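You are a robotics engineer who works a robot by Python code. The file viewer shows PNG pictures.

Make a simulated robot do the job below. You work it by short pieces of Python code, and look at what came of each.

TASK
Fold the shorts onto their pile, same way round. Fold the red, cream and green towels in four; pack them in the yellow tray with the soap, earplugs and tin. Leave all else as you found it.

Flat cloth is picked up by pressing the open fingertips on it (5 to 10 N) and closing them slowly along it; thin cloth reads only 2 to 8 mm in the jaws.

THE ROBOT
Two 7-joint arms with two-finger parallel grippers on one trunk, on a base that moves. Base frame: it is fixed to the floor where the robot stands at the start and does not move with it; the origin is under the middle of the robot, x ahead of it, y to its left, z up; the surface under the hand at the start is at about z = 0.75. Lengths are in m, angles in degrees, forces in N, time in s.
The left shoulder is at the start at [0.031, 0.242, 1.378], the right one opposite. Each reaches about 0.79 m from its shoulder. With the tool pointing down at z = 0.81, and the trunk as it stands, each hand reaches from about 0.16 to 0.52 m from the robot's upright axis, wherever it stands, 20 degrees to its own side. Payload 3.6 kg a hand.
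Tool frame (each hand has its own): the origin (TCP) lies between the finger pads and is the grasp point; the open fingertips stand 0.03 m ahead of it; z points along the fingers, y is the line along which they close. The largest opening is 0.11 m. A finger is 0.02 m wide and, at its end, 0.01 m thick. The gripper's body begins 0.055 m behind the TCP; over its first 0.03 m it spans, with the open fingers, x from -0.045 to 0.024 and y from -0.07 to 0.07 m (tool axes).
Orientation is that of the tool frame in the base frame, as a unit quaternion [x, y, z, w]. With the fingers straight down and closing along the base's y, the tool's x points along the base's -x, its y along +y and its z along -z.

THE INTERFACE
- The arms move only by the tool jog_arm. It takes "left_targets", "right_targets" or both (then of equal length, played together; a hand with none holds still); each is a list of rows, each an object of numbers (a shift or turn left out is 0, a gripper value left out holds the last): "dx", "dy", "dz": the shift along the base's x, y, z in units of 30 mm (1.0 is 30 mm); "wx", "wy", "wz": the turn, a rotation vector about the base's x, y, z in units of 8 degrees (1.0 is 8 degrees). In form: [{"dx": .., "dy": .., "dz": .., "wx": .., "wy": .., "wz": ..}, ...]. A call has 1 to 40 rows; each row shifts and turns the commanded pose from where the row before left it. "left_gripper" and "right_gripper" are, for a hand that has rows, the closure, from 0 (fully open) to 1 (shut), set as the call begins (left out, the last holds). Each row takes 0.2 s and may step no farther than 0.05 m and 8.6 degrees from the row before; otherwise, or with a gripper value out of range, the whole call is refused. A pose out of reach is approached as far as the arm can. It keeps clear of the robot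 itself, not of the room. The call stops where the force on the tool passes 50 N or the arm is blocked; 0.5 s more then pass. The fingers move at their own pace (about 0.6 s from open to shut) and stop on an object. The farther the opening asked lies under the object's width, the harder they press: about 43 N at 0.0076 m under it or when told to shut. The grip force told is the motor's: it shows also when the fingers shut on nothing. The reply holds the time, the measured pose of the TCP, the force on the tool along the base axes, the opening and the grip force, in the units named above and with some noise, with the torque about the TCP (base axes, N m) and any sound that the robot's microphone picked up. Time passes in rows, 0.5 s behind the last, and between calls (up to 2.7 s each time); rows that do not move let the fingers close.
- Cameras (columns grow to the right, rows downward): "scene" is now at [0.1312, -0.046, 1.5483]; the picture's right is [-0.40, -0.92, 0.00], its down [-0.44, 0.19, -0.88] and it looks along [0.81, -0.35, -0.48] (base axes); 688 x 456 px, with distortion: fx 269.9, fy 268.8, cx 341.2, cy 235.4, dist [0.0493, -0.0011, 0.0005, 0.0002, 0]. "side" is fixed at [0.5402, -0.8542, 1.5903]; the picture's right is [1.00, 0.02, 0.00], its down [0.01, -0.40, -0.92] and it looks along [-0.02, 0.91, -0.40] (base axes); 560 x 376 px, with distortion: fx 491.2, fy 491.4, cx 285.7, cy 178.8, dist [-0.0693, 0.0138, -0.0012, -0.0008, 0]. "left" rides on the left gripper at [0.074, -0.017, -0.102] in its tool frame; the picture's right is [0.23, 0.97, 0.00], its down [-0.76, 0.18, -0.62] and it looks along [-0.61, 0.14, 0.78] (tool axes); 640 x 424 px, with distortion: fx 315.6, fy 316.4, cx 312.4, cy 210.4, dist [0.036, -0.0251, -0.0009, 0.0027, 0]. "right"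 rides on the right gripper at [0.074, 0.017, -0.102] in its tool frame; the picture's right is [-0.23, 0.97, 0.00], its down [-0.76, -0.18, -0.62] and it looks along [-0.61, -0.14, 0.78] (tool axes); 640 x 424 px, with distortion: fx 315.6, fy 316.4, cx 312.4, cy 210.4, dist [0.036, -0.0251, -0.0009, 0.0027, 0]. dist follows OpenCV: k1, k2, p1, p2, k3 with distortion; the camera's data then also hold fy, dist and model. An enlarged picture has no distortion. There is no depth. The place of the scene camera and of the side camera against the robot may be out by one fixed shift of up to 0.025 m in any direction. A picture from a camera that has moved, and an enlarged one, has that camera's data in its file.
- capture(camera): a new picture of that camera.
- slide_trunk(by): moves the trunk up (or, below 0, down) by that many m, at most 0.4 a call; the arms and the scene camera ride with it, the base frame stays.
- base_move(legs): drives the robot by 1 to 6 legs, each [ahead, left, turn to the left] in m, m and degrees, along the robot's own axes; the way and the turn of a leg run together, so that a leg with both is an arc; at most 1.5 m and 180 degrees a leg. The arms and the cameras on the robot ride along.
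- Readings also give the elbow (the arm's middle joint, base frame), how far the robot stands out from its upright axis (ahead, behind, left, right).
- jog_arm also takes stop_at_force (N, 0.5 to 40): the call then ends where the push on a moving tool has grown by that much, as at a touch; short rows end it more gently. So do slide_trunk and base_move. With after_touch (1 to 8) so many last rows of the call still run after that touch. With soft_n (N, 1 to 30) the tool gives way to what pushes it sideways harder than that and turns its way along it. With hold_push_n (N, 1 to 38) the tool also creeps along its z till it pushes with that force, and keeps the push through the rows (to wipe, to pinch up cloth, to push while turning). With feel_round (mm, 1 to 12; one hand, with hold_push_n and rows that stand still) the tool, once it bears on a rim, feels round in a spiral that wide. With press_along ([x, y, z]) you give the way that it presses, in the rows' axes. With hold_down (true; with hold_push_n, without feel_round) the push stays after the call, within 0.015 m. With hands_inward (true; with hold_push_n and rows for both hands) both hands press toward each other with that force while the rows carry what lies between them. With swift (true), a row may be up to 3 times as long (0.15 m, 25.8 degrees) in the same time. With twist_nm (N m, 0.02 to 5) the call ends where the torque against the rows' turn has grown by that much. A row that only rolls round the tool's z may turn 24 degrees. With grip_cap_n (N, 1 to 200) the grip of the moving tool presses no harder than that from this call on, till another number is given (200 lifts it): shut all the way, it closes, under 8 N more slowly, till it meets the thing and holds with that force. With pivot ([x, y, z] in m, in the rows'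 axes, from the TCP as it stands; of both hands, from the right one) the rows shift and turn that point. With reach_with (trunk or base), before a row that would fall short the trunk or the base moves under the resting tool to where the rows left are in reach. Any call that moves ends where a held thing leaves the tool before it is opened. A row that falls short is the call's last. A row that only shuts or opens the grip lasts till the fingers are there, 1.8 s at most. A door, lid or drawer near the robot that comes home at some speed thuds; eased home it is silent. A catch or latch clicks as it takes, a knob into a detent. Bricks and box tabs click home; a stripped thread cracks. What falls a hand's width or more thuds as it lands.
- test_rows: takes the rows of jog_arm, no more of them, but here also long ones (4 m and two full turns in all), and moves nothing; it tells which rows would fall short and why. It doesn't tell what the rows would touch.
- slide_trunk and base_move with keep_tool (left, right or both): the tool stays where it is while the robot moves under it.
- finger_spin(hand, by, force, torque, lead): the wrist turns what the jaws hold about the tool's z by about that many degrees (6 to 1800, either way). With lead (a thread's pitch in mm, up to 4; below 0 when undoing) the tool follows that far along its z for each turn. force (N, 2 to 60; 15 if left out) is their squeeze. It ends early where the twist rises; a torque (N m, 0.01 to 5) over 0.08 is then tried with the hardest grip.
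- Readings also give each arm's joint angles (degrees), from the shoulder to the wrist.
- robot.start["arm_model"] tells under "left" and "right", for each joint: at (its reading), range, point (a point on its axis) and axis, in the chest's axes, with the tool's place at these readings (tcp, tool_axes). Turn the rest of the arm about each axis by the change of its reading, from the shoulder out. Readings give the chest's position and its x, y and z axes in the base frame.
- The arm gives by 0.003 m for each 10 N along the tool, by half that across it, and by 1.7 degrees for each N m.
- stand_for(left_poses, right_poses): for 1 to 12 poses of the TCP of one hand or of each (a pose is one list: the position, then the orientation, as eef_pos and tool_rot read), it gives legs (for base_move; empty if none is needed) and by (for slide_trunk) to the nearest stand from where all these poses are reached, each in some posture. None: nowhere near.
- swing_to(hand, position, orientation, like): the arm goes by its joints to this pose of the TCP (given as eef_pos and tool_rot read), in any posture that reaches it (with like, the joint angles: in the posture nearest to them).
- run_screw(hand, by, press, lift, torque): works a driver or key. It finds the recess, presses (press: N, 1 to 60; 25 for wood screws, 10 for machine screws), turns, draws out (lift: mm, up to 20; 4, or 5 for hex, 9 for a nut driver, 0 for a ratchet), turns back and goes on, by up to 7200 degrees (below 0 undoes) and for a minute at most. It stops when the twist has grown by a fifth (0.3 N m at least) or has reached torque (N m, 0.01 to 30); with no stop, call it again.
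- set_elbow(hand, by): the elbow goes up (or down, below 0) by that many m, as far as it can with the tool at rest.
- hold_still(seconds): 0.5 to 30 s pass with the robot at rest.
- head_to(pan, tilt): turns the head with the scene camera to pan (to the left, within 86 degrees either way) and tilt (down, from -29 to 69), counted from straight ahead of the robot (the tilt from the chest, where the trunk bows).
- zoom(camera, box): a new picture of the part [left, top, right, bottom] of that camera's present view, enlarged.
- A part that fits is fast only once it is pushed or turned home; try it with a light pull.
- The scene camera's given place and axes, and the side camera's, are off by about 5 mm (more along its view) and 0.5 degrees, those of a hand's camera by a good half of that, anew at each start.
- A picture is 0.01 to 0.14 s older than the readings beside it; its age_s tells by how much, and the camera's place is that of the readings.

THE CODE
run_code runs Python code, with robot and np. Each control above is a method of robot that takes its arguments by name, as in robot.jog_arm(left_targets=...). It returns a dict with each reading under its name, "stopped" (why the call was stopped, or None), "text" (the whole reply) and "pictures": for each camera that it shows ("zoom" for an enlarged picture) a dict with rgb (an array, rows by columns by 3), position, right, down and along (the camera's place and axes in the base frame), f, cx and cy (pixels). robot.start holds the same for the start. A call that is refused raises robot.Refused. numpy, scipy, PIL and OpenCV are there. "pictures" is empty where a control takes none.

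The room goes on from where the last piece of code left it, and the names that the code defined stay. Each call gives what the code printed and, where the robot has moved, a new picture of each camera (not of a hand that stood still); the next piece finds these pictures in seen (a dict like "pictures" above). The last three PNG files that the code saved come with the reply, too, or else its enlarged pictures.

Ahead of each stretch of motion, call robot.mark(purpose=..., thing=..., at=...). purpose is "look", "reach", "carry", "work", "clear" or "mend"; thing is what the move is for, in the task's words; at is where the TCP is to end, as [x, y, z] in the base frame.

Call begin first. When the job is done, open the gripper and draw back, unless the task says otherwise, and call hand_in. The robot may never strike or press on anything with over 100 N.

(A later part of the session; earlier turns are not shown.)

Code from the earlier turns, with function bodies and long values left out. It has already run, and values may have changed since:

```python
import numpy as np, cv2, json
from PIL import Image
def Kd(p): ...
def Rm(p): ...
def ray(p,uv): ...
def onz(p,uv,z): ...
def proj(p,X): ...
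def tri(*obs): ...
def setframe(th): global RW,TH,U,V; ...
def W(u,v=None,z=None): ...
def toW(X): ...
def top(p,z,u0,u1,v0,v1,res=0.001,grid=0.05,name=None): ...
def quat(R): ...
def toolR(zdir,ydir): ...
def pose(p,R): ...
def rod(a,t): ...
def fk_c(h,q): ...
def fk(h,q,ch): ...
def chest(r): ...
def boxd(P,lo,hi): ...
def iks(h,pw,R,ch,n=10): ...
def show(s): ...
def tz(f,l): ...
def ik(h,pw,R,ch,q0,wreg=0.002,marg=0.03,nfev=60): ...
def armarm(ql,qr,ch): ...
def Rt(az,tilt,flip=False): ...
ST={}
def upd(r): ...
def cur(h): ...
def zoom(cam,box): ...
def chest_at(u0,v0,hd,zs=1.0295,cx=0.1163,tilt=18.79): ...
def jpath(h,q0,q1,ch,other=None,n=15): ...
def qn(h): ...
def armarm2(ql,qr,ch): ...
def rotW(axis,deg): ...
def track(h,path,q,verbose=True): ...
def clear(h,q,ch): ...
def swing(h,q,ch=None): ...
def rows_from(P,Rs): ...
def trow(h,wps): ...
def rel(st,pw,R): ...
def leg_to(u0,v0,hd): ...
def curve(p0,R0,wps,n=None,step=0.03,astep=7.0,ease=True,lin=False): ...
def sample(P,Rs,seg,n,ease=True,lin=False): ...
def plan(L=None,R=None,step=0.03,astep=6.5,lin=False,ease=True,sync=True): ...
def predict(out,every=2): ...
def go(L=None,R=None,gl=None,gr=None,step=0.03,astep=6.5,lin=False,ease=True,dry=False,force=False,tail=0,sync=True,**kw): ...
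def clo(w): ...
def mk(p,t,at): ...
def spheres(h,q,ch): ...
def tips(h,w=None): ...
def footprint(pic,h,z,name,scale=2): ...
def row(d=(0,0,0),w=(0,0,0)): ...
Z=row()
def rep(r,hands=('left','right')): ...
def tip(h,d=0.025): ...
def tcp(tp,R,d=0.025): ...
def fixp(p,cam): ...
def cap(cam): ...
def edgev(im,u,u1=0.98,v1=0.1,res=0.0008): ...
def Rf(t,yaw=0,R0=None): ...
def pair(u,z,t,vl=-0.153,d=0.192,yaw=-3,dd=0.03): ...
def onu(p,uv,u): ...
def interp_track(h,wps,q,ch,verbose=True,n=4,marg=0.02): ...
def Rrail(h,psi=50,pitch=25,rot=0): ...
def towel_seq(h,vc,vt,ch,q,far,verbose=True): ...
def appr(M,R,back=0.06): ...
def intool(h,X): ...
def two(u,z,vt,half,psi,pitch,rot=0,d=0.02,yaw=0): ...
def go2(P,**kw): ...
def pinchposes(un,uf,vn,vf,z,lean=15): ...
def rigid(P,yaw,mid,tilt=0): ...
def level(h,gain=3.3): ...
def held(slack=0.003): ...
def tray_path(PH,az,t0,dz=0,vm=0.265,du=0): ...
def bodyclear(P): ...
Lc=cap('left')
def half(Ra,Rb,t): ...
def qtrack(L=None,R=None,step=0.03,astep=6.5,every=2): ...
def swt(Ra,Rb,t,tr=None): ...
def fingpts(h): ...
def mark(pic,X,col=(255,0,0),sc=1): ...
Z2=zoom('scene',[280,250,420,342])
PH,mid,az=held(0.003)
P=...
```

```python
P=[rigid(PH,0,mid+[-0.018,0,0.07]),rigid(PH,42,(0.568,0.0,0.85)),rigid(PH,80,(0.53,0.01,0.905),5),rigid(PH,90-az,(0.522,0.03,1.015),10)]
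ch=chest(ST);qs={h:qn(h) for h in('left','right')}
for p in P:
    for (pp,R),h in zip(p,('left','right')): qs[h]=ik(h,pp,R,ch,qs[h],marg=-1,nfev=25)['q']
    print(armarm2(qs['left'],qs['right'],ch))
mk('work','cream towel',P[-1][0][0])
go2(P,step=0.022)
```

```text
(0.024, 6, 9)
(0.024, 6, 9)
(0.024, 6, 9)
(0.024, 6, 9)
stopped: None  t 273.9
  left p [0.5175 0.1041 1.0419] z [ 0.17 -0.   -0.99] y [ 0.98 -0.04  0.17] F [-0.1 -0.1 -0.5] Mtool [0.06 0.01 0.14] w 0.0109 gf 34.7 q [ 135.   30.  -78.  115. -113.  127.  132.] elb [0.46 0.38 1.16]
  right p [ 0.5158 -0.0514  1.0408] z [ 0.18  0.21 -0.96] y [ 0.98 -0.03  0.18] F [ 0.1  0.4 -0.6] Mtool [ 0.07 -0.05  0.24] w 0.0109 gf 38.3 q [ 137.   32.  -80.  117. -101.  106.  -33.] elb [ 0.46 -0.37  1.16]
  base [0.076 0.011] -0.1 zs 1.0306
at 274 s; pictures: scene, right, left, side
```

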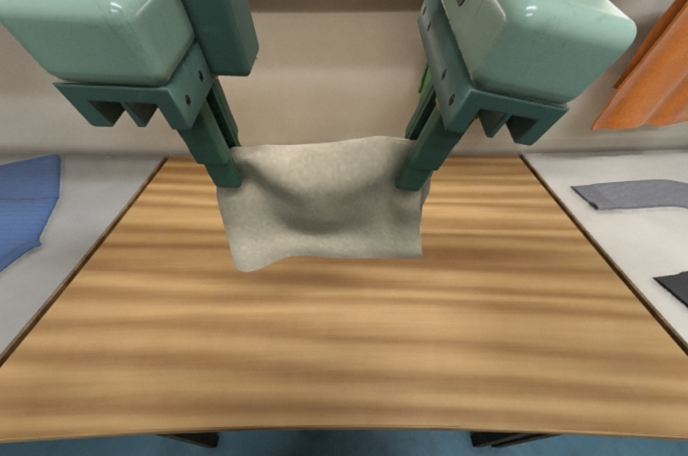

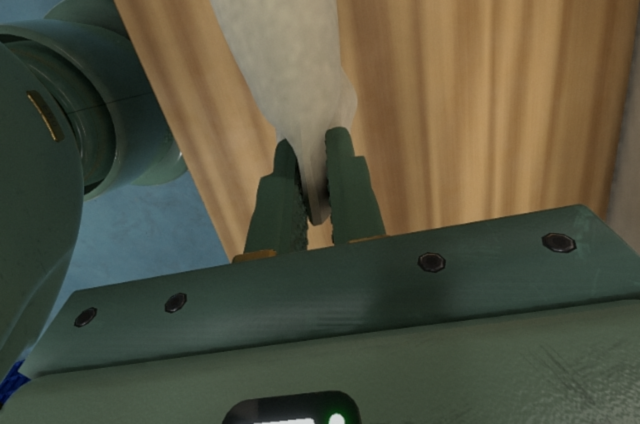

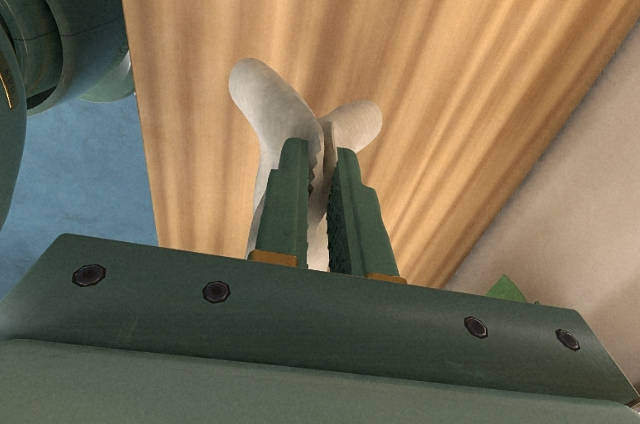

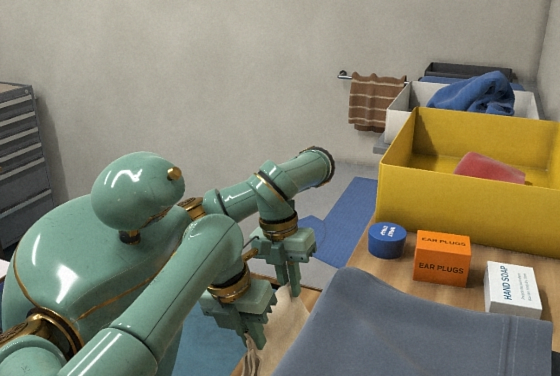

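```python
mk('carry','cream towel',(0.60,0.31,1.43))
r=rep(robot.slide_trunk(by=0.39))
print([tip(h,0.03).round(3) for h in('left','right')])
```

```text
stopped: None  t 279.7
  left p [0.5174 0.104  1.4309] z [ 0.17  0.   -0.98] y [ 0.98 -0.04  0.17] F [-0.2 -0.2 -0.3] Mtool [0.04 0.04 0.14] w 0.0109 gf 33.9 q [ 119.   26.  -90.   94. -114.  119.  117.] elb [0.37 0.36 1.56]
  right p [ 0.5166 -0.0513  1.4304] z [ 0.19  0.21 -0.96] y [ 0.98 -0.03  0.18] F [ 0.1  0.1 -0.1] Mtool [ 0.06 -0.04  0.21] w 0.0109 gf 38.4 q [ 119.   27.  -91.   96. -101.  101.  -50.] elb [ 0.36 -0.35  1.56]
  base [0.076 0.011] -0.1 zs 1.4197
[array([0.523, 0.104, 1.401]), array([ 0.522, -0.045,  1.402])]
at 280 s; pictures: scene, right, left, side
```

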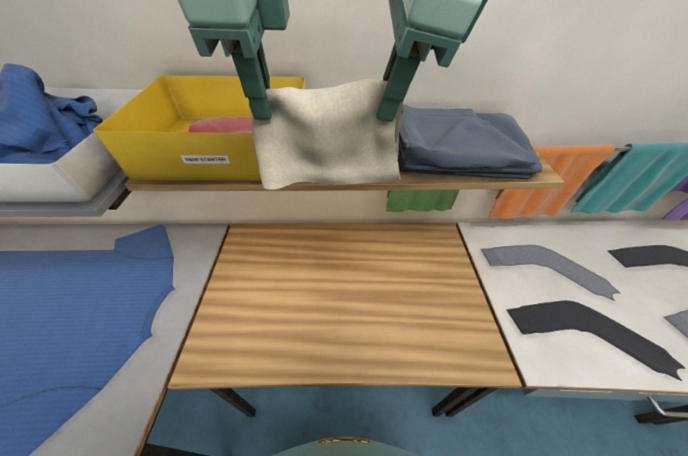

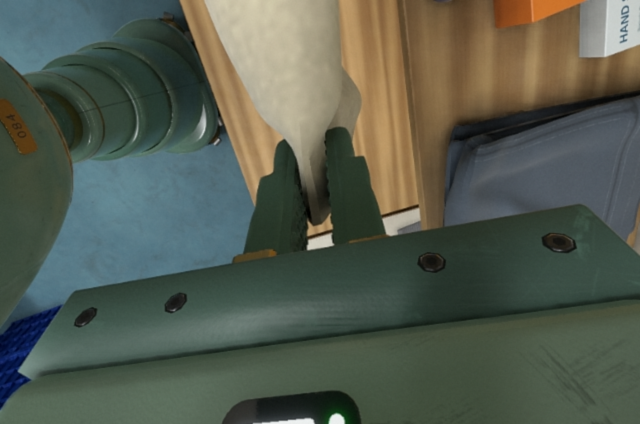

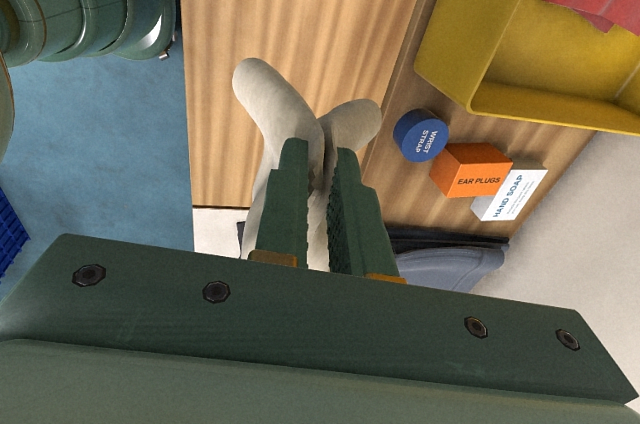

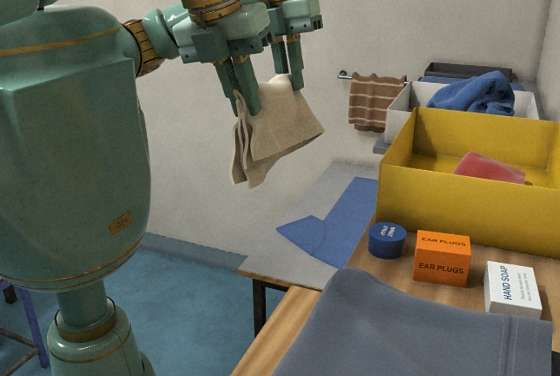

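```python
r=rep(robot.base_move(legs=[leg_to(0.165,0.165,5)]))
Zd=zoom('side',[400,100,560,208]);Image.fromarray(Zd['rgb']).save('a.png')
```

```text
stopped: None  t 283.1
  left p [0.5949 0.2965 1.4309] z [ 0.17  0.01 -0.99] y [0.98 0.05 0.17] F [ 0.   0.  -0.5] Mtool [0.02 0.01 0.16] w 0.0109 gf 34.1 q [ 119.   26.  -90.   94. -114.  119.  117.] elb [0.42 0.54 1.56]
  right p [0.6077 0.1411 1.4309] z [ 0.17  0.23 -0.96] y [0.98 0.05 0.18] F [-0.4  0.9 -0.4] Mtool [-0.04 -0.12  0.23] w 0.0109 gf 38.2 q [ 119.   27.  -91.   96. -101.  101.  -50.] elb [ 0.48 -0.17  1.56]
  base [0.167 0.166] 5.1 zs 1.4198
at 284 s; pictures: scene, right, left, side, a.png
```

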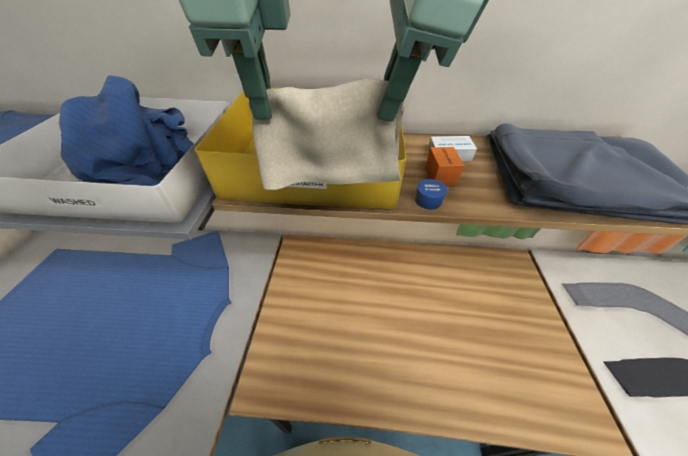

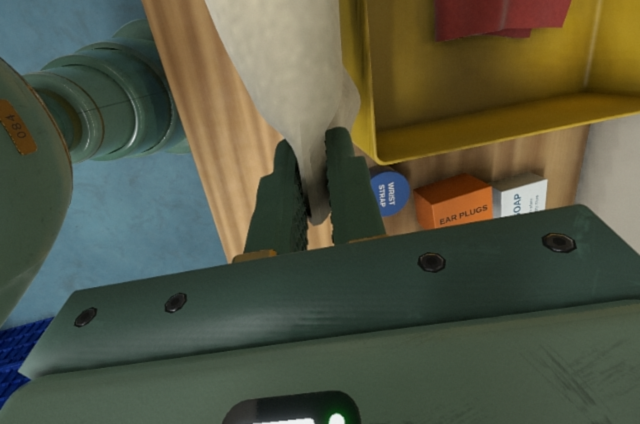

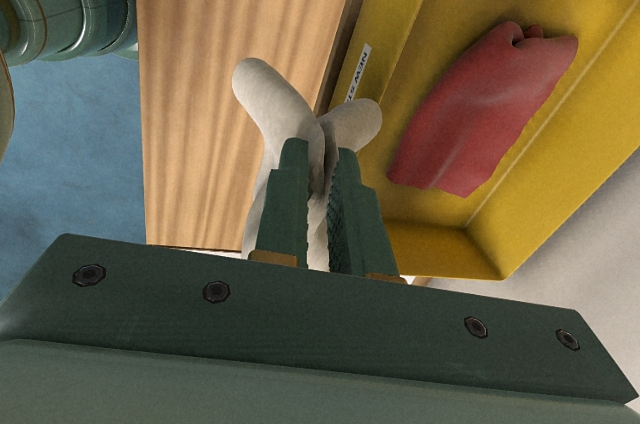

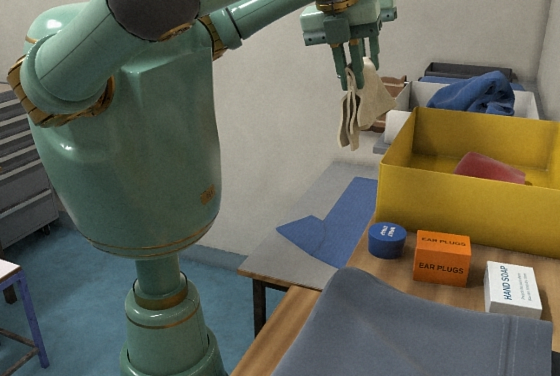

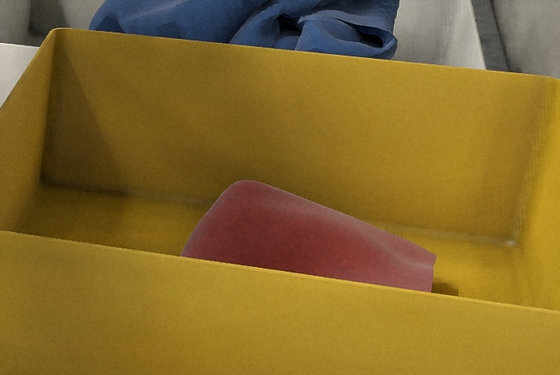

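```python
L2=cap('left')
for a,b,n in(((577,37),(421,48),'far-left top'),((515,43),(336,68),'notch'),((510,22),(328,45),'hump edge'),((387,180),(266,217),'near-right'),((466,198),(372,222),'far right?')):
    X,e=tri((L2,a),(Lc,b));print(n,toW(X).round(3),np.round(e,4))
ZL=zoom('left',[360,0,640,210]);Image.fromarray(ZL['rgb']).resize((1280,int(1280*ZL['rgb'].shape[0]/ZL['rgb'].shape[1]))).save('a.png')
for v in (0.35,0.37,0.39):
    o,d=ray(Zd,(247,181));o=toW(o);d=toW(d);print(o+d*(v-o[1])/d[1])
```

```text
far-left top [0.903 0.383 1.207] [0. 0.]
notch [0.806 0.361 1.24 ] [0.0011 0.0011]
hump edge [0.8   0.375 1.227] [0.0007 0.0007]
near-right [0.779 0.172 1.202] [0.0034 0.0034]
far right? [0.942 0.149 1.189] [0.0102 0.0102]
[0.8085 0.35   1.2579]
[0.8085 0.37   1.251 ]
[0.8085 0.39   1.244 ]
at 284 s; pictures: a.png
```

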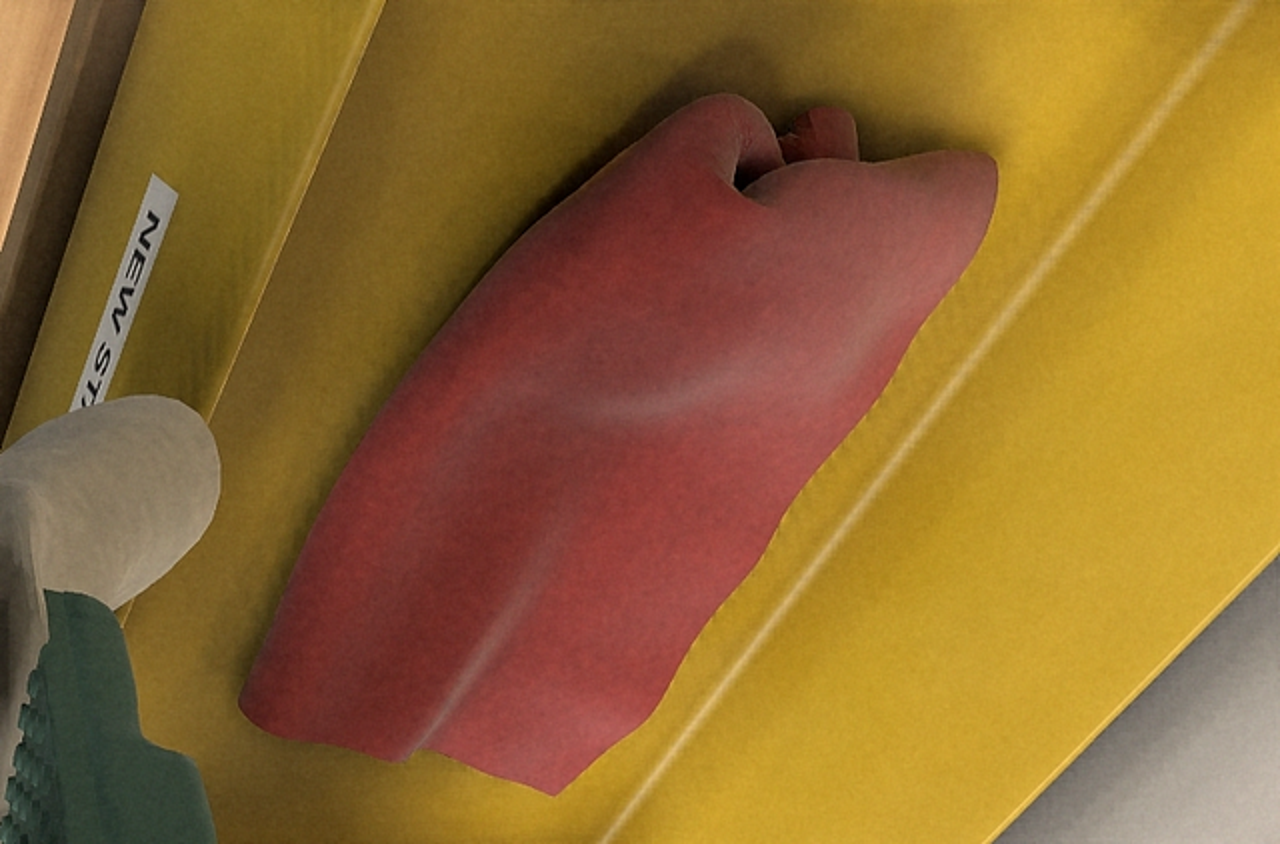

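```python
ZR=fixp(zoom('right',[410,0,600,126]),'right')
a=top(ZL,1.205,0.72,0.97,0.10,0.44,0.0004,name='a.png')
b=top(ZR,1.203,0.72,0.97,0.10,0.26,0.0004,name='b.png')
Image.fromarray(ZR['rgb']).resize((1280,int(1280*ZR['rgb'].shape[0]/ZR['rgb'].shape[1]))).save('c.png')
```

```text
at 284 s; pictures: a.png, b.png, c.png
```

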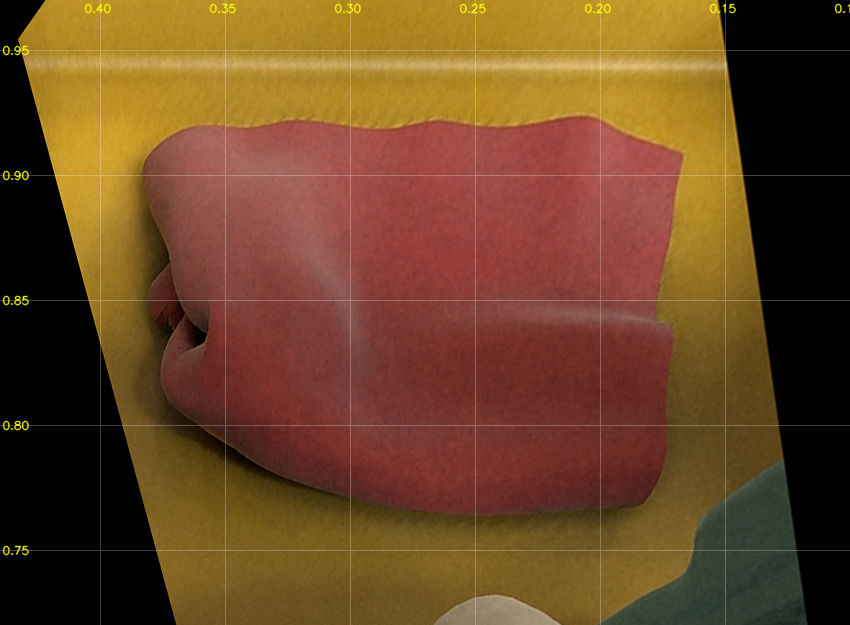

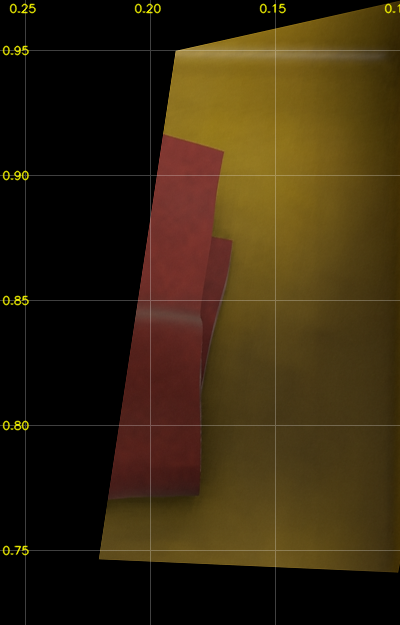

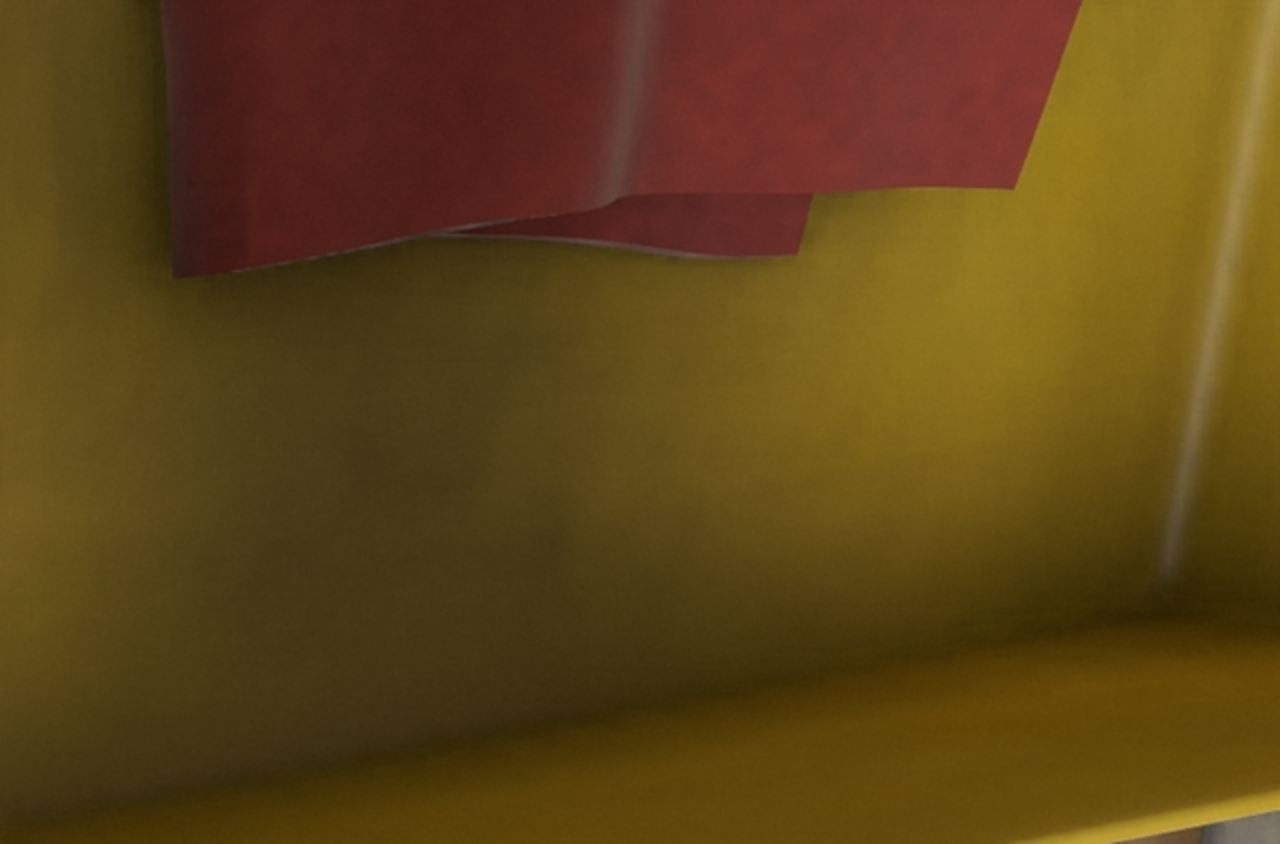

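```python
PH,mid0,az=held(0.0);print(mid0,az)
t0=np.degrees(np.arctan2(toW(PH[0][1][:,2])[0],-toW(PH[0][1][:,2])[2]));print(t0)
def rig(u,v,z,t,roll=0):
    P=rigid(PH,90-az,(u,v,z),t-t0)
    if roll:
        M=rotW([1,0,0],roll);m=np.array([u,v,z]);P=[(m+toW(M@W(p-m)),M@R) for p,R in P]
    return P
vm=0.257
A=[rig(0.70,0.24,1.432,22),rig(0.81,vm,1.415,38,2),rig(0.888,vm,1.338,51,3)]
B=[rig(0.885,vm,1.305,50,4),rig(0.865,vm,1.278,45,5),rig(0.84,vm,1.26,39,6),rig(0.815,vm,1.25,33,7)]
for p in A+B: print([x[0].round(3) for x in p],bodyclear(p))
go2(A+B,dry=True,step=0.025)
```

```text
[0.6064 0.2224 1.4017] 94.88333126793376
9.859741194881043
[array([0.689, 0.315, 1.459]), array([0.688, 0.159, 1.459])] [{'tray': (0.195, 0.235, 0.229), 'trayL': (0.22, 0.239, 0.259)}, {'tray': (0.184, 0.261, 0.226), 'trayR': (0.181, 0.282, 0.226)}]
[array([0.792, 0.331, 1.441]), array([0.791, 0.175, 1.435])] [{'tray': (0.141, 0.199, 0.194), 'trayL': (0.169, 0.199, 0.219)}, {'tray': (0.127, 0.23, 0.183), 'trayR': (0.124, 0.254, 0.184)}]
[array([0.865, 0.331, 1.36 ]), array([0.865, 0.175, 1.352])] [{'tray': (0.092, 0.124, 0.114), 'trayL': (0.1, 0.102, 0.135)}, {'tray': (0.083, 0.155, 0.103), 'trayR': (0.027, 0.169, 0.082)}]
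[array([0.862, 0.33 , 1.329]), array([0.862, 0.175, 1.318])] [{'tray': (0.068, 0.101, 0.089), 'trayL': (0.091, 0.075, 0.115)}, {'tray': (0.062, 0.128, 0.076), 'trayR': (0.013, 0.144, 0.05)}]
[array([0.844, 0.33 , 1.305]), array([0.844, 0.174, 1.291])] [{'tray': (0.047, 0.082, 0.07), 'trayL': (0.091, 0.064, 0.107)}, {'tray': (0.04, 0.108, 0.055), 'trayR': (0.006, 0.129, 0.032)}]
[array([0.821, 0.329, 1.291]), array([0.821, 0.174, 1.274])] [{'tray': (0.032, 0.07, 0.058), 'trayL': (0.093, 0.061, 0.106)}, {'tray': (0.02, 0.094, 0.039), 'trayR': (0.0, 0.121, 0.023)}]
[array([0.799, 0.328, 1.284]), array([0.798, 0.173, 1.265])] [{'tray': (0.02, 0.065, 0.053), 'trayL': (0.095, 0.066, 0.11)}, {'tray': (0.004, 0.086, 0.03), 'trayR': (0.002, 0.117, 0.019)}]
20 rows; every row is in reach
({'l_tray': 0.016, 'r_tray': 0.011, 'r_trayR': 0.004, 'arms': 0.025}, {'left': array([  98.,   16.,  -99.,   67., -134.,   82.,  114.]), 'right': array([  94.,   18.,  -97.,   73., -125.,   62.,  -38.])})
at 284 s; pictures: scene, side
```

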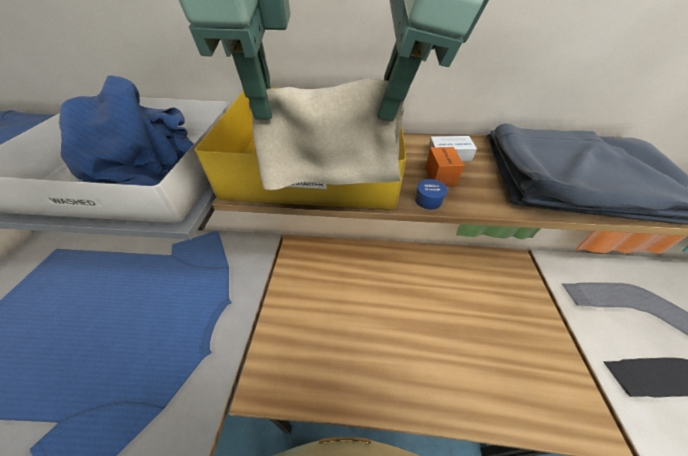

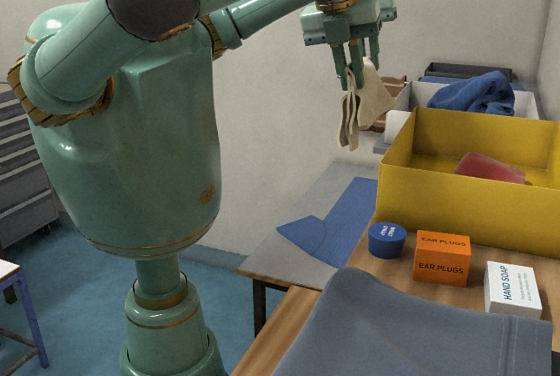

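```python
def rig(u,v,z,t,dl=0):
    P=rigid(PH,90-az,(u,v,z),t-t0)
    return [(P[0][0]+[0,0,dl/2],P[0][1]),(P[1][0]-[0,0,dl/2],P[1][1])]
vm=0.264
A=[rig(0.70,0.245,1.432,22),rig(0.81,vm,1.415,38,0.004),rig(0.888,vm,1.338,51,0.008)]
B=[rig(0.885,vm,1.305,50,0.01),rig(0.865,vm,1.278,45,0.013),rig(0.84,vm,1.26,38,0.018),rig(0.817,vm,1.251,31,0.022)]
for p in A+B: print([x[0].round(3) for x in p],bodyclear(p))
go2(A+B,dry=True,step=0.025)
mk('carry','cream towel',A[-1][0][0])
go2(A,step=0.025)
Zd=zoom('side',[400,70,560,198]);Image.fromarray(Zd['rgb']).resize((1120,int(1120*Zd['rgb'].shape[0]/Zd['rgb'].shape[1]))).save('a.png')
```

```text
[array([0.689, 0.32 , 1.459]), array([0.688, 0.164, 1.459])] [{'tray': (0.195, 0.235, 0.229), 'trayL': (0.218, 0.238, 0.257)}, {'tray': (0.184, 0.261, 0.226), 'trayR': (0.181, 0.284, 0.227)}]
[array([0.792, 0.339, 1.44 ]), array([0.791, 0.183, 1.436])] [{'tray': (0.142, 0.195, 0.193), 'trayL': (0.164, 0.195, 0.214)}, {'tray': (0.129, 0.229, 0.185), 'trayR': (0.128, 0.259, 0.188)}]
[array([0.865, 0.339, 1.361]), array([0.865, 0.183, 1.352])] [{'tray': (0.093, 0.121, 0.114), 'trayL': (0.093, 0.095, 0.127)}, {'tray': (0.085, 0.152, 0.104), 'trayR': (0.034, 0.176, 0.088)}]
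[array([0.862, 0.339, 1.329]), array([0.862, 0.183, 1.319])] [{'tray': (0.069, 0.097, 0.089), 'trayL': (0.084, 0.066, 0.105)}, {'tray': (0.062, 0.126, 0.078), 'trayR': (0.021, 0.153, 0.059)}]
[array([0.844, 0.339, 1.305]), array([0.844, 0.183, 1.292])] [{'tray': (0.05, 0.077, 0.07), 'trayL': (0.083, 0.051, 0.094)}, {'tray': (0.041, 0.105, 0.057), 'trayR': (0.016, 0.141, 0.043)}]
[array([0.822, 0.339, 1.292]), array([0.821, 0.183, 1.274])] [{'tray': (0.037, 0.067, 0.062), 'trayL': (0.083, 0.049, 0.093)}, {'tray': (0.024, 0.092, 0.044), 'trayR': (0.015, 0.136, 0.036)}]
[array([0.802, 0.339, 1.287]), array([0.801, 0.183, 1.265])] [{'tray': (0.028, 0.065, 0.062), 'trayL': (0.083, 0.054, 0.095)}, {'tray': (0.016, 0.087, 0.04), 'trayR': (0.016, 0.135, 0.037)}]
20 rows; every row is in reach
({'l_tray': 0.023, 'r_tray': 0.015, 'r_trayR': 0.018, 'arms': 0.024}, {'left': array([  97.,   19.,  -94.,   65., -128.,   79.,  111.]), 'right': array([  97.,   12., -101.,   66., -122.,   67.,  -44.])})
stopped: None  t 287.6
  left p [0.8636 0.3371 1.3607] z [ 0.78  0.01 -0.63] y [ 0.63 -0.03  0.77] F [ 0.4  0.1 -1.3] Mtool [ 0.1  -0.02 -0.02] w 0.0105 gf 33.2 q [  97.   16.  -89.   58. -140.   67.  117.] elb [0.47 0.49 1.45]
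  right p [0.8633 0.1818 1.3525] z [ 0.77  0.22 -0.6 ] y [ 0.62 -0.02  0.78] F [-1.2  0.8  0.2] Mtool [ 0.21 -0.12  0.01] w 0.0105 gf 37.2 q [ 101.   10.  -99.   59. -133.   58.  -41.] elb [ 0.52 -0.07  1.47]
  base [0.167 0.166] 5.1 zs 1.4198
at 288 s; pictures: scene, right, left, side, a.png
```

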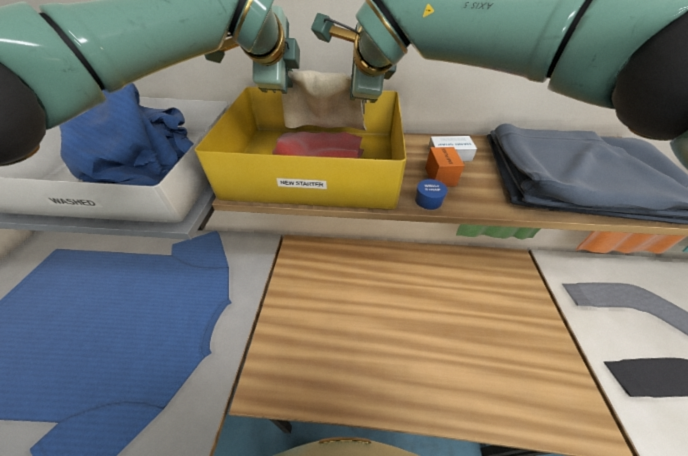

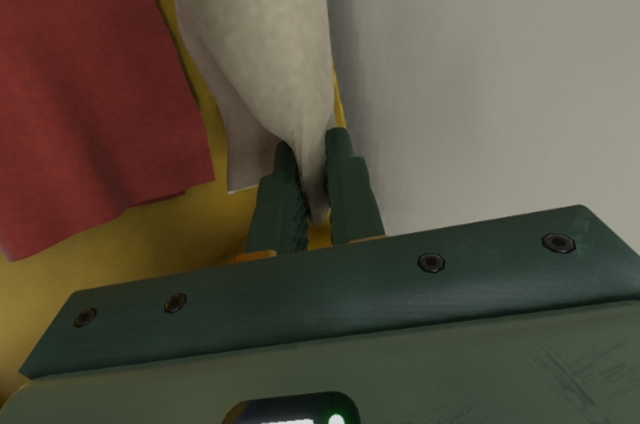

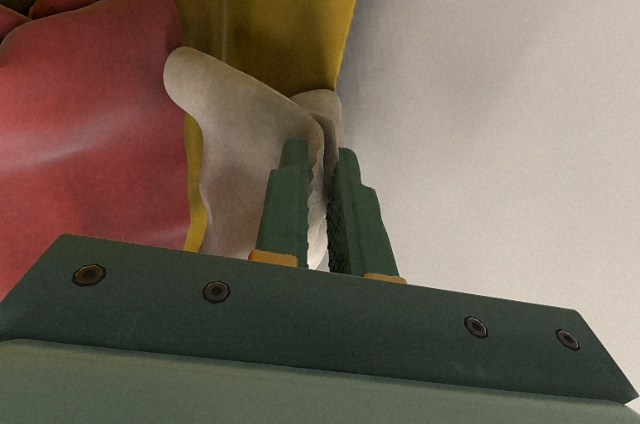

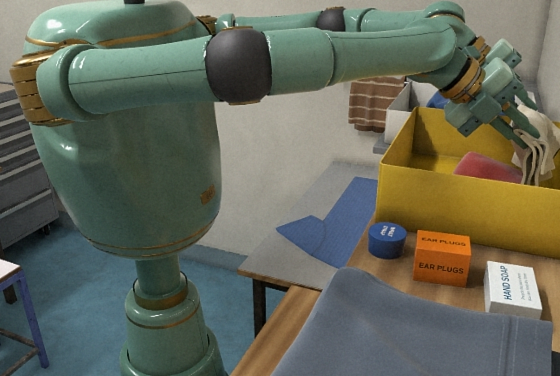

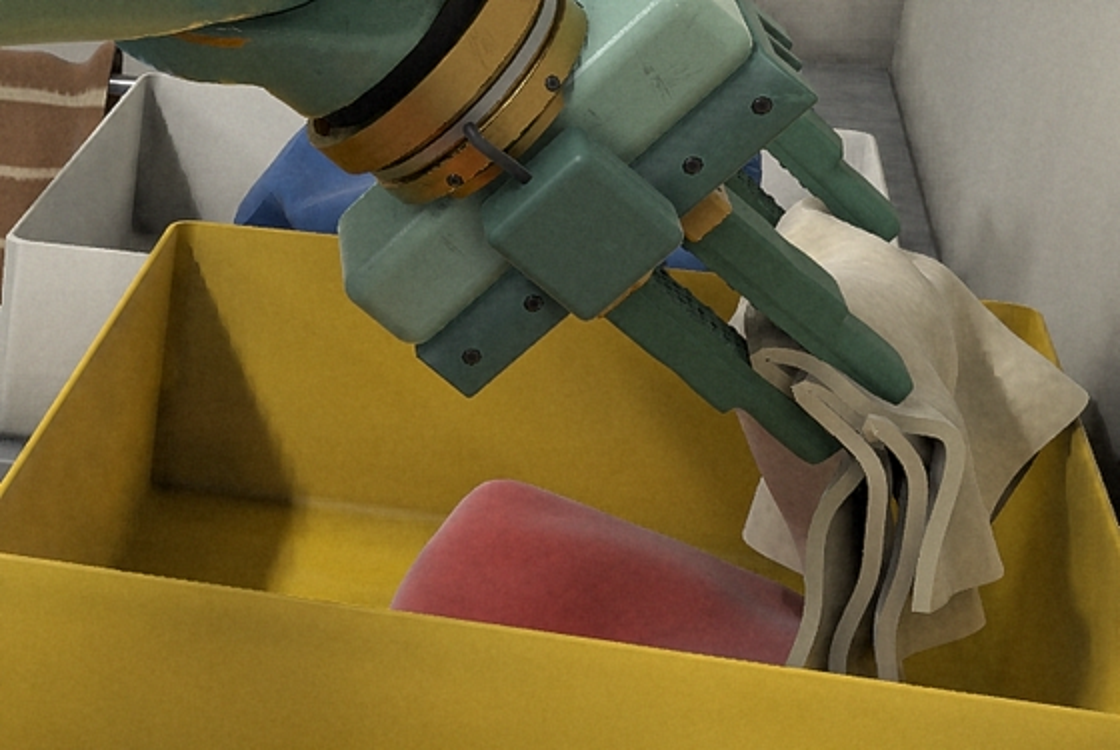

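```python
B=[rig(0.890,vm,1.307,53,0.01),rig(0.868,vm,1.293,49,0.012),rig(0.845,vm,1.274,42,0.015),rig(0.826,vm,1.258,35,0.019),rig(0.816,vm,1.252,31,0.022)]
print(bodyclear(B[-2]),bodyclear(B[-1]))
mk('carry','cream towel',B[-1][0][0])
go2(B,step=0.014)
Zd=zoom('side',[400,70,560,198]);Image.fromarray(Zd['rgb']).resize((1120,int(1120*Zd['rgb'].shape[0]/Zd['rgb'].shape[1]))).save('a.png')
Z2=zoom('scene',[230,80,420,206]);Image.fromarray(Z2['rgb']).save('b.png')
```

```text
[{'tray': (0.032, 0.065, 0.061), 'trayL': (0.083, 0.053, 0.095)}, {'tray': (0.018, 0.089, 0.042), 'trayR': (0.016, 0.137, 0.038)}] [{'tray': (0.028, 0.065, 0.062), 'trayL': (0.083, 0.055, 0.096)}, {'tray': (0.016, 0.087, 0.04), 'trayR': (0.016, 0.135, 0.037)}]
stopped: None  t 291.3
  left p [0.8016 0.3386 1.2887] z [ 0.52 -0.01 -0.85] y [ 0.85 -0.04  0.52] F [ 0.4 -0.2 -0.3] Mtool [-0.18  0.05 -0.01] w 0.0105 gf 33.5 q [  95.   19.  -92.   66. -131.   81.  110.] elb [0.47 0.51 1.44]
  right p [0.8013 0.1831 1.2668] z [ 0.52  0.21 -0.83] y [ 0.85 -0.04  0.52] F [-0.6  0.4 -0.3] Mtool [-0.28 -0.02 -0.07] w 0.0105 gf 36.9 q [  97.   12. -100.   66. -123.   68.  -44.] elb [ 0.52 -0.08  1.45]
  base [0.167 0.166] 5.1 zs 1.4198
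at 291 s; pictures: scene, right, left, side, a.png, b.png
```

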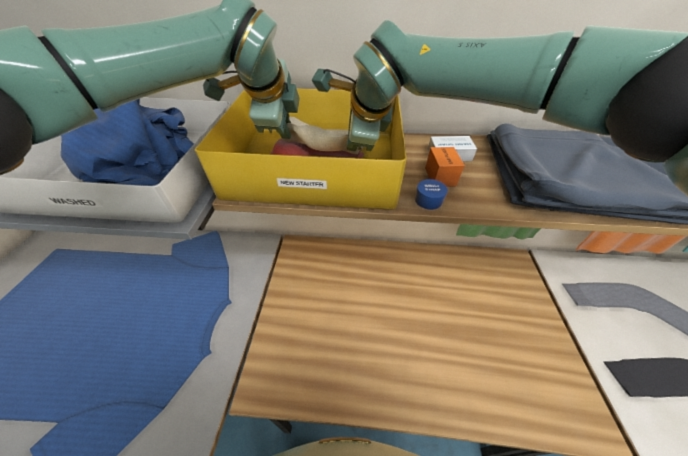

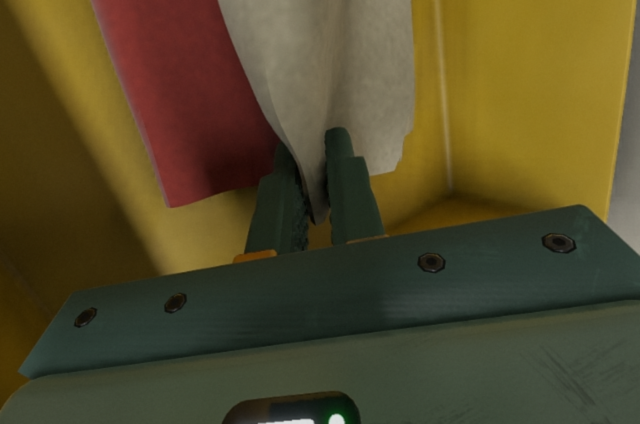

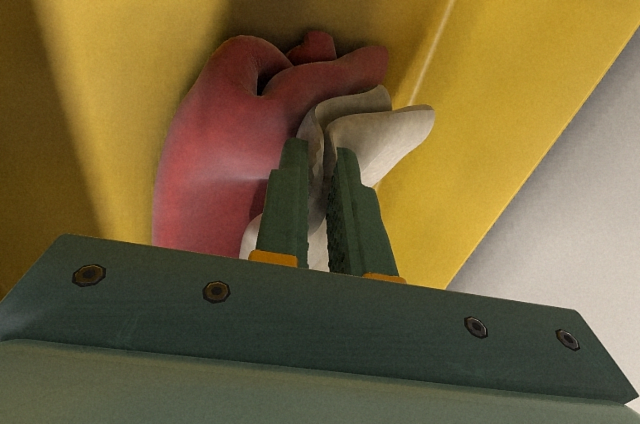

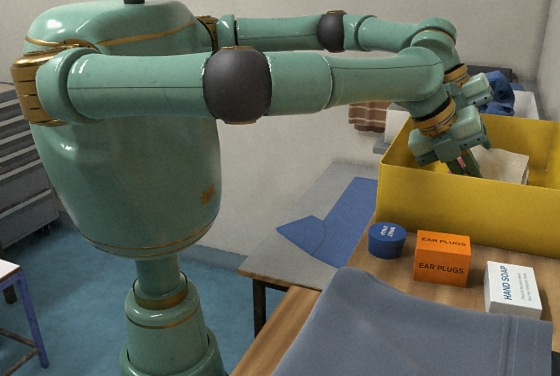

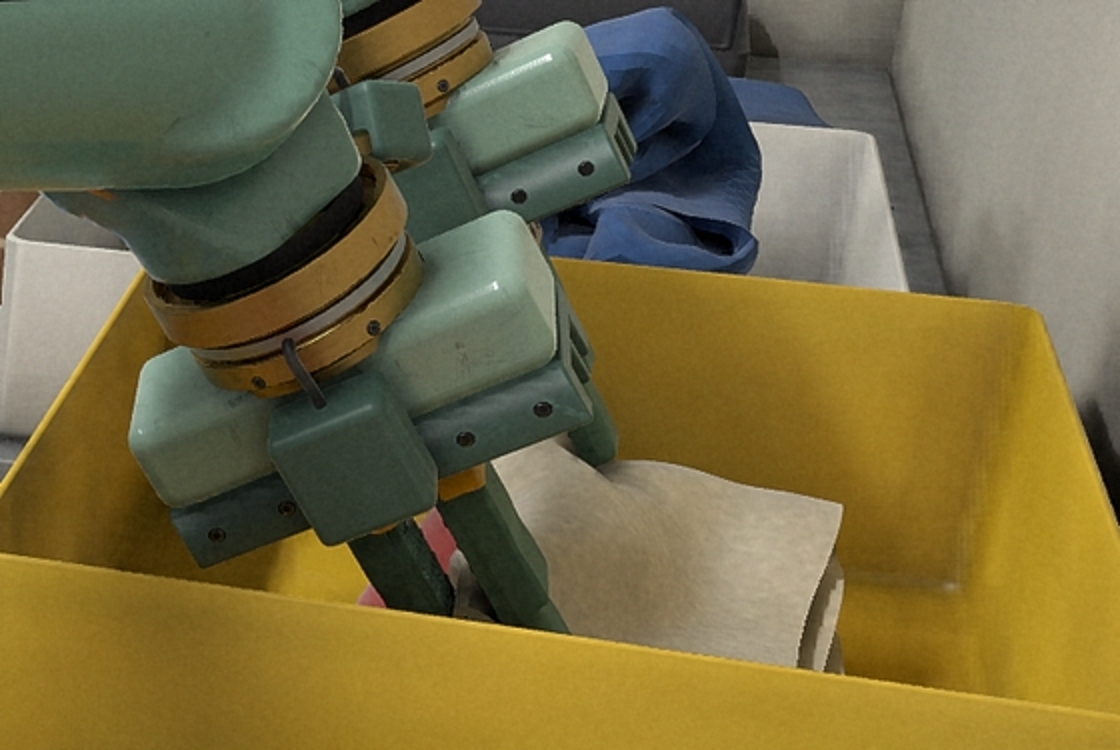

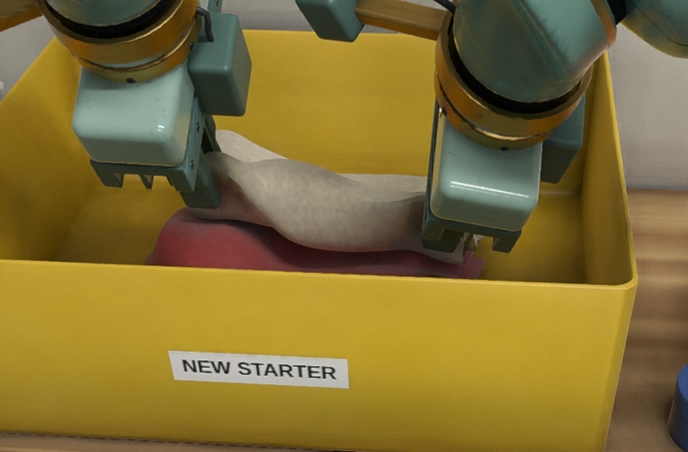

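```python
C=[rig(0.80,vm,1.263,20,0.022),rig(0.772,vm,1.283,13,0.02),rig(0.755,vm,1.325,14,0.01),rig(0.745,vm,1.37,18,0)]
for p in C: print(bodyclear(p))
mk('clear','cream towel',C[-1][0][0])
r=robot.jog_arm(left_targets=[Z],right_targets=[Z],left_gripper=clo(0.04),right_gripper=clo(0.04));upd(r)
go2(C,step=0.016)
Zd=zoom('side',[400,70,560,198]);Image.fromarray(Zd['rgb']).resize((1120,int(1120*Zd['rgb'].shape[0]/Zd['rgb'].shape[1]))).save('a.png')
Z2=zoom('scene',[230,80,420,206]);Image.fromarray(Z2['rgb']).save('b.png')
```

```text
[{'tray': (0.039, 0.091, 0.089), 'trayL': (0.088, 0.08, 0.113)}, {'tray': (0.026, 0.112, 0.066), 'trayR': (0.024, 0.147, 0.058)}]
[{'tray': (0.06, 0.11, 0.107), 'trayL': (0.102, 0.105, 0.132)}, {'tray': (0.029, 0.127, 0.085), 'trayR': (0.037, 0.164, 0.083)}]
[{'tray': (0.095, 0.141, 0.137), 'trayL': (0.126, 0.141, 0.163)}, {'tray': (0.073, 0.162, 0.123), 'trayR': (0.077, 0.199, 0.127)}]
[{'tray': (0.129, 0.175, 0.17), 'trayL': (0.154, 0.177, 0.195)}, {'tray': (0.118, 0.204, 0.167), 'trayR': (0.12, 0.239, 0.172)}]
stopped: None  t 299.5
  left p [0.7356 0.3389 1.3981] z [ 0.31  0.01 -0.95] y [ 0.95 -0.03  0.31] F [ 0.1  0.1 -0.5] Mtool [-0.02 -0.02  0.  ] w 0.0406 gf 0.1 q [ 111.   20.  -94.   66. -120.  105.   97.] elb [0.45 0.51 1.52]
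  right p [0.7349 0.1829 1.3979] z [ 0.32  0.21 -0.92] y [ 0.95 -0.04  0.32] F [-0.7  0.6 -0.4] Mtool [-0.09 -0.06 -0.03] w 0.0406 gf 0.2 q [ 112.   12.  -96.   67. -107.   91.  -57.] elb [ 0.5  -0.09  1.53]
  base [0.167 0.166] 5.1 zs 1.4197
at 299 s; pictures: scene, right, left, side, a.png, b.png
```

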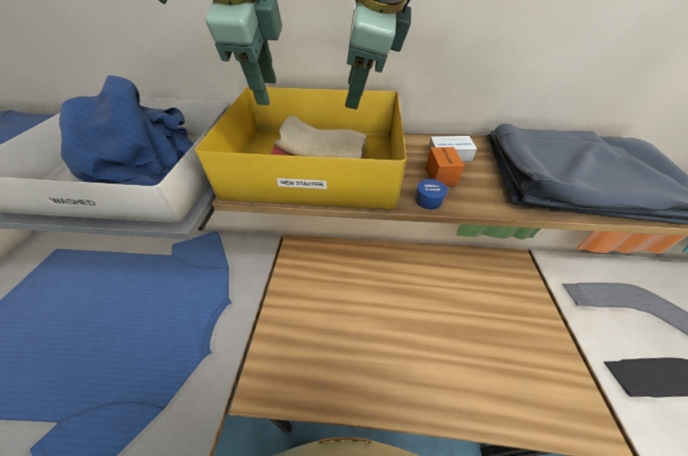

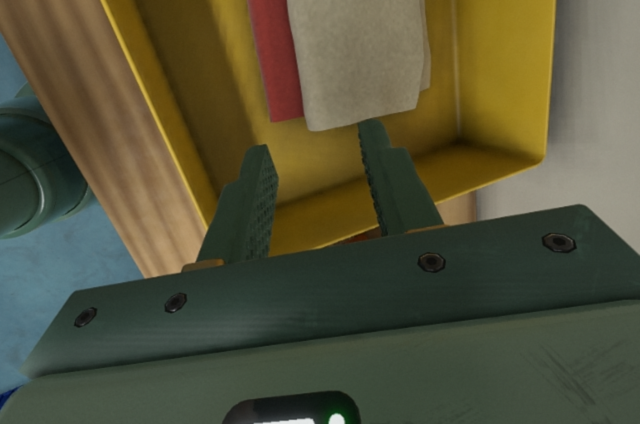

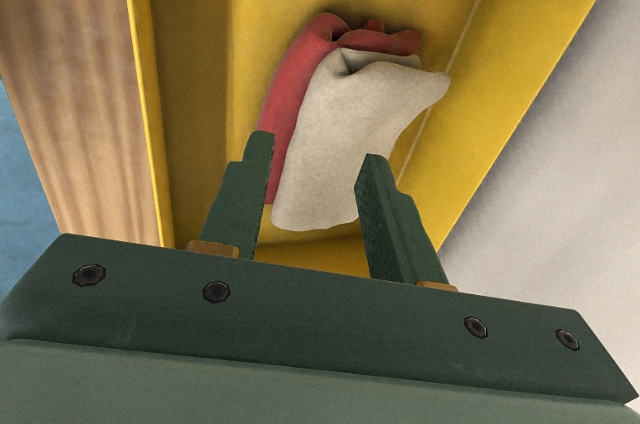

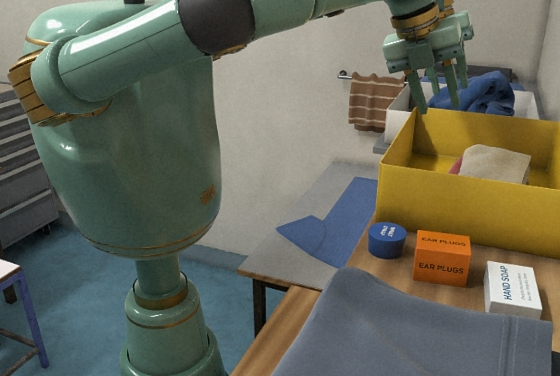

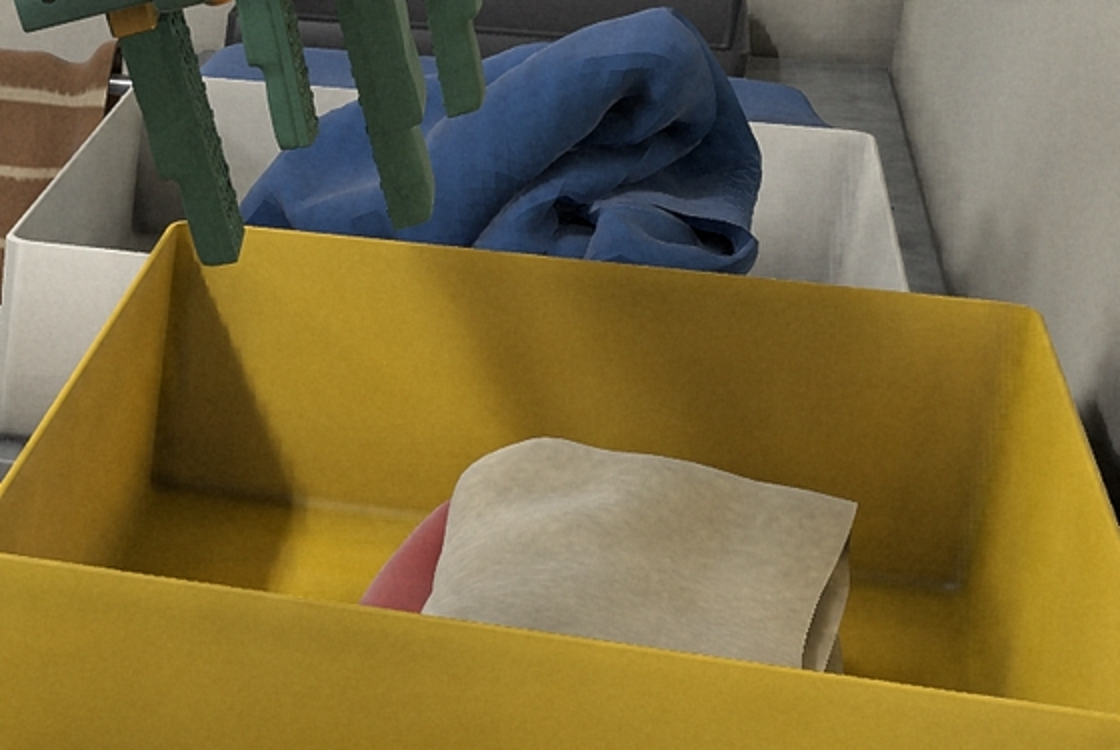

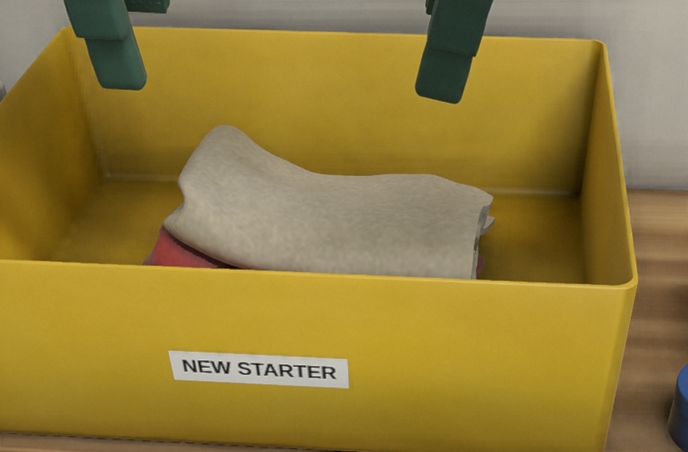

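```python
L3=cap('left');R3=cap('right');Z2=fixp(Z2,'scene')
for obs,n in((((L3,(448,76)),(Zd,(428,251))),'far-left top'),(((L3,(346,73)),(Z2,(182,190))),'notch'),(((R3,(417,107)),(Z2,(492,196))),'far right top'),(((R3,(430,87)),(Z2,(494,221))),'far right bottom'),(((R3,(311,131)),(L3,(274,227))),'near right')):
    X,e=tri(*obs);print(n,toW(X).round(3),np.round(e,4))
for v in (0.33,0.345,0.36):
    o,d=ray(Zd,(272,219));o=toW(o);d=toW(d);print(o+d*(v-o[1])/d[1])
print({k:v for k,v in ST.items() if 'stand' in k or 'out' in k})
_=top(L3,1.24,0.66,0.98,0.08,0.47,0.0005,name='a.png');_=top(R3,1.23,0.66,0.98,0.08,0.33,0.0005,name='b.png')
```

```text
far-left top [0.91  0.356 1.259] [0.0066 0.0066]
notch [0.804 0.35  1.264] [0.0009 0.0009]
far right top [0.884 0.164 1.229] [0.0046 0.0046]
far right bottom [0.931 0.165 1.183] [0.0001 0.0001]
near right [0.776 0.171 1.236] [0.0002 0.0002]
[0.8188 0.33   1.2814]
[0.8189 0.345  1.2765]
[0.8191 0.36   1.2715]
{'stands out': [0.62, 0.28, 0.39, 0.35], "left joints allow a turn about the tool's z of": [270.0, -80.0], "right joints allow a turn about the tool's z of": [250.0, -110.0]}
at 299 s; pictures: a.png, b.png
```

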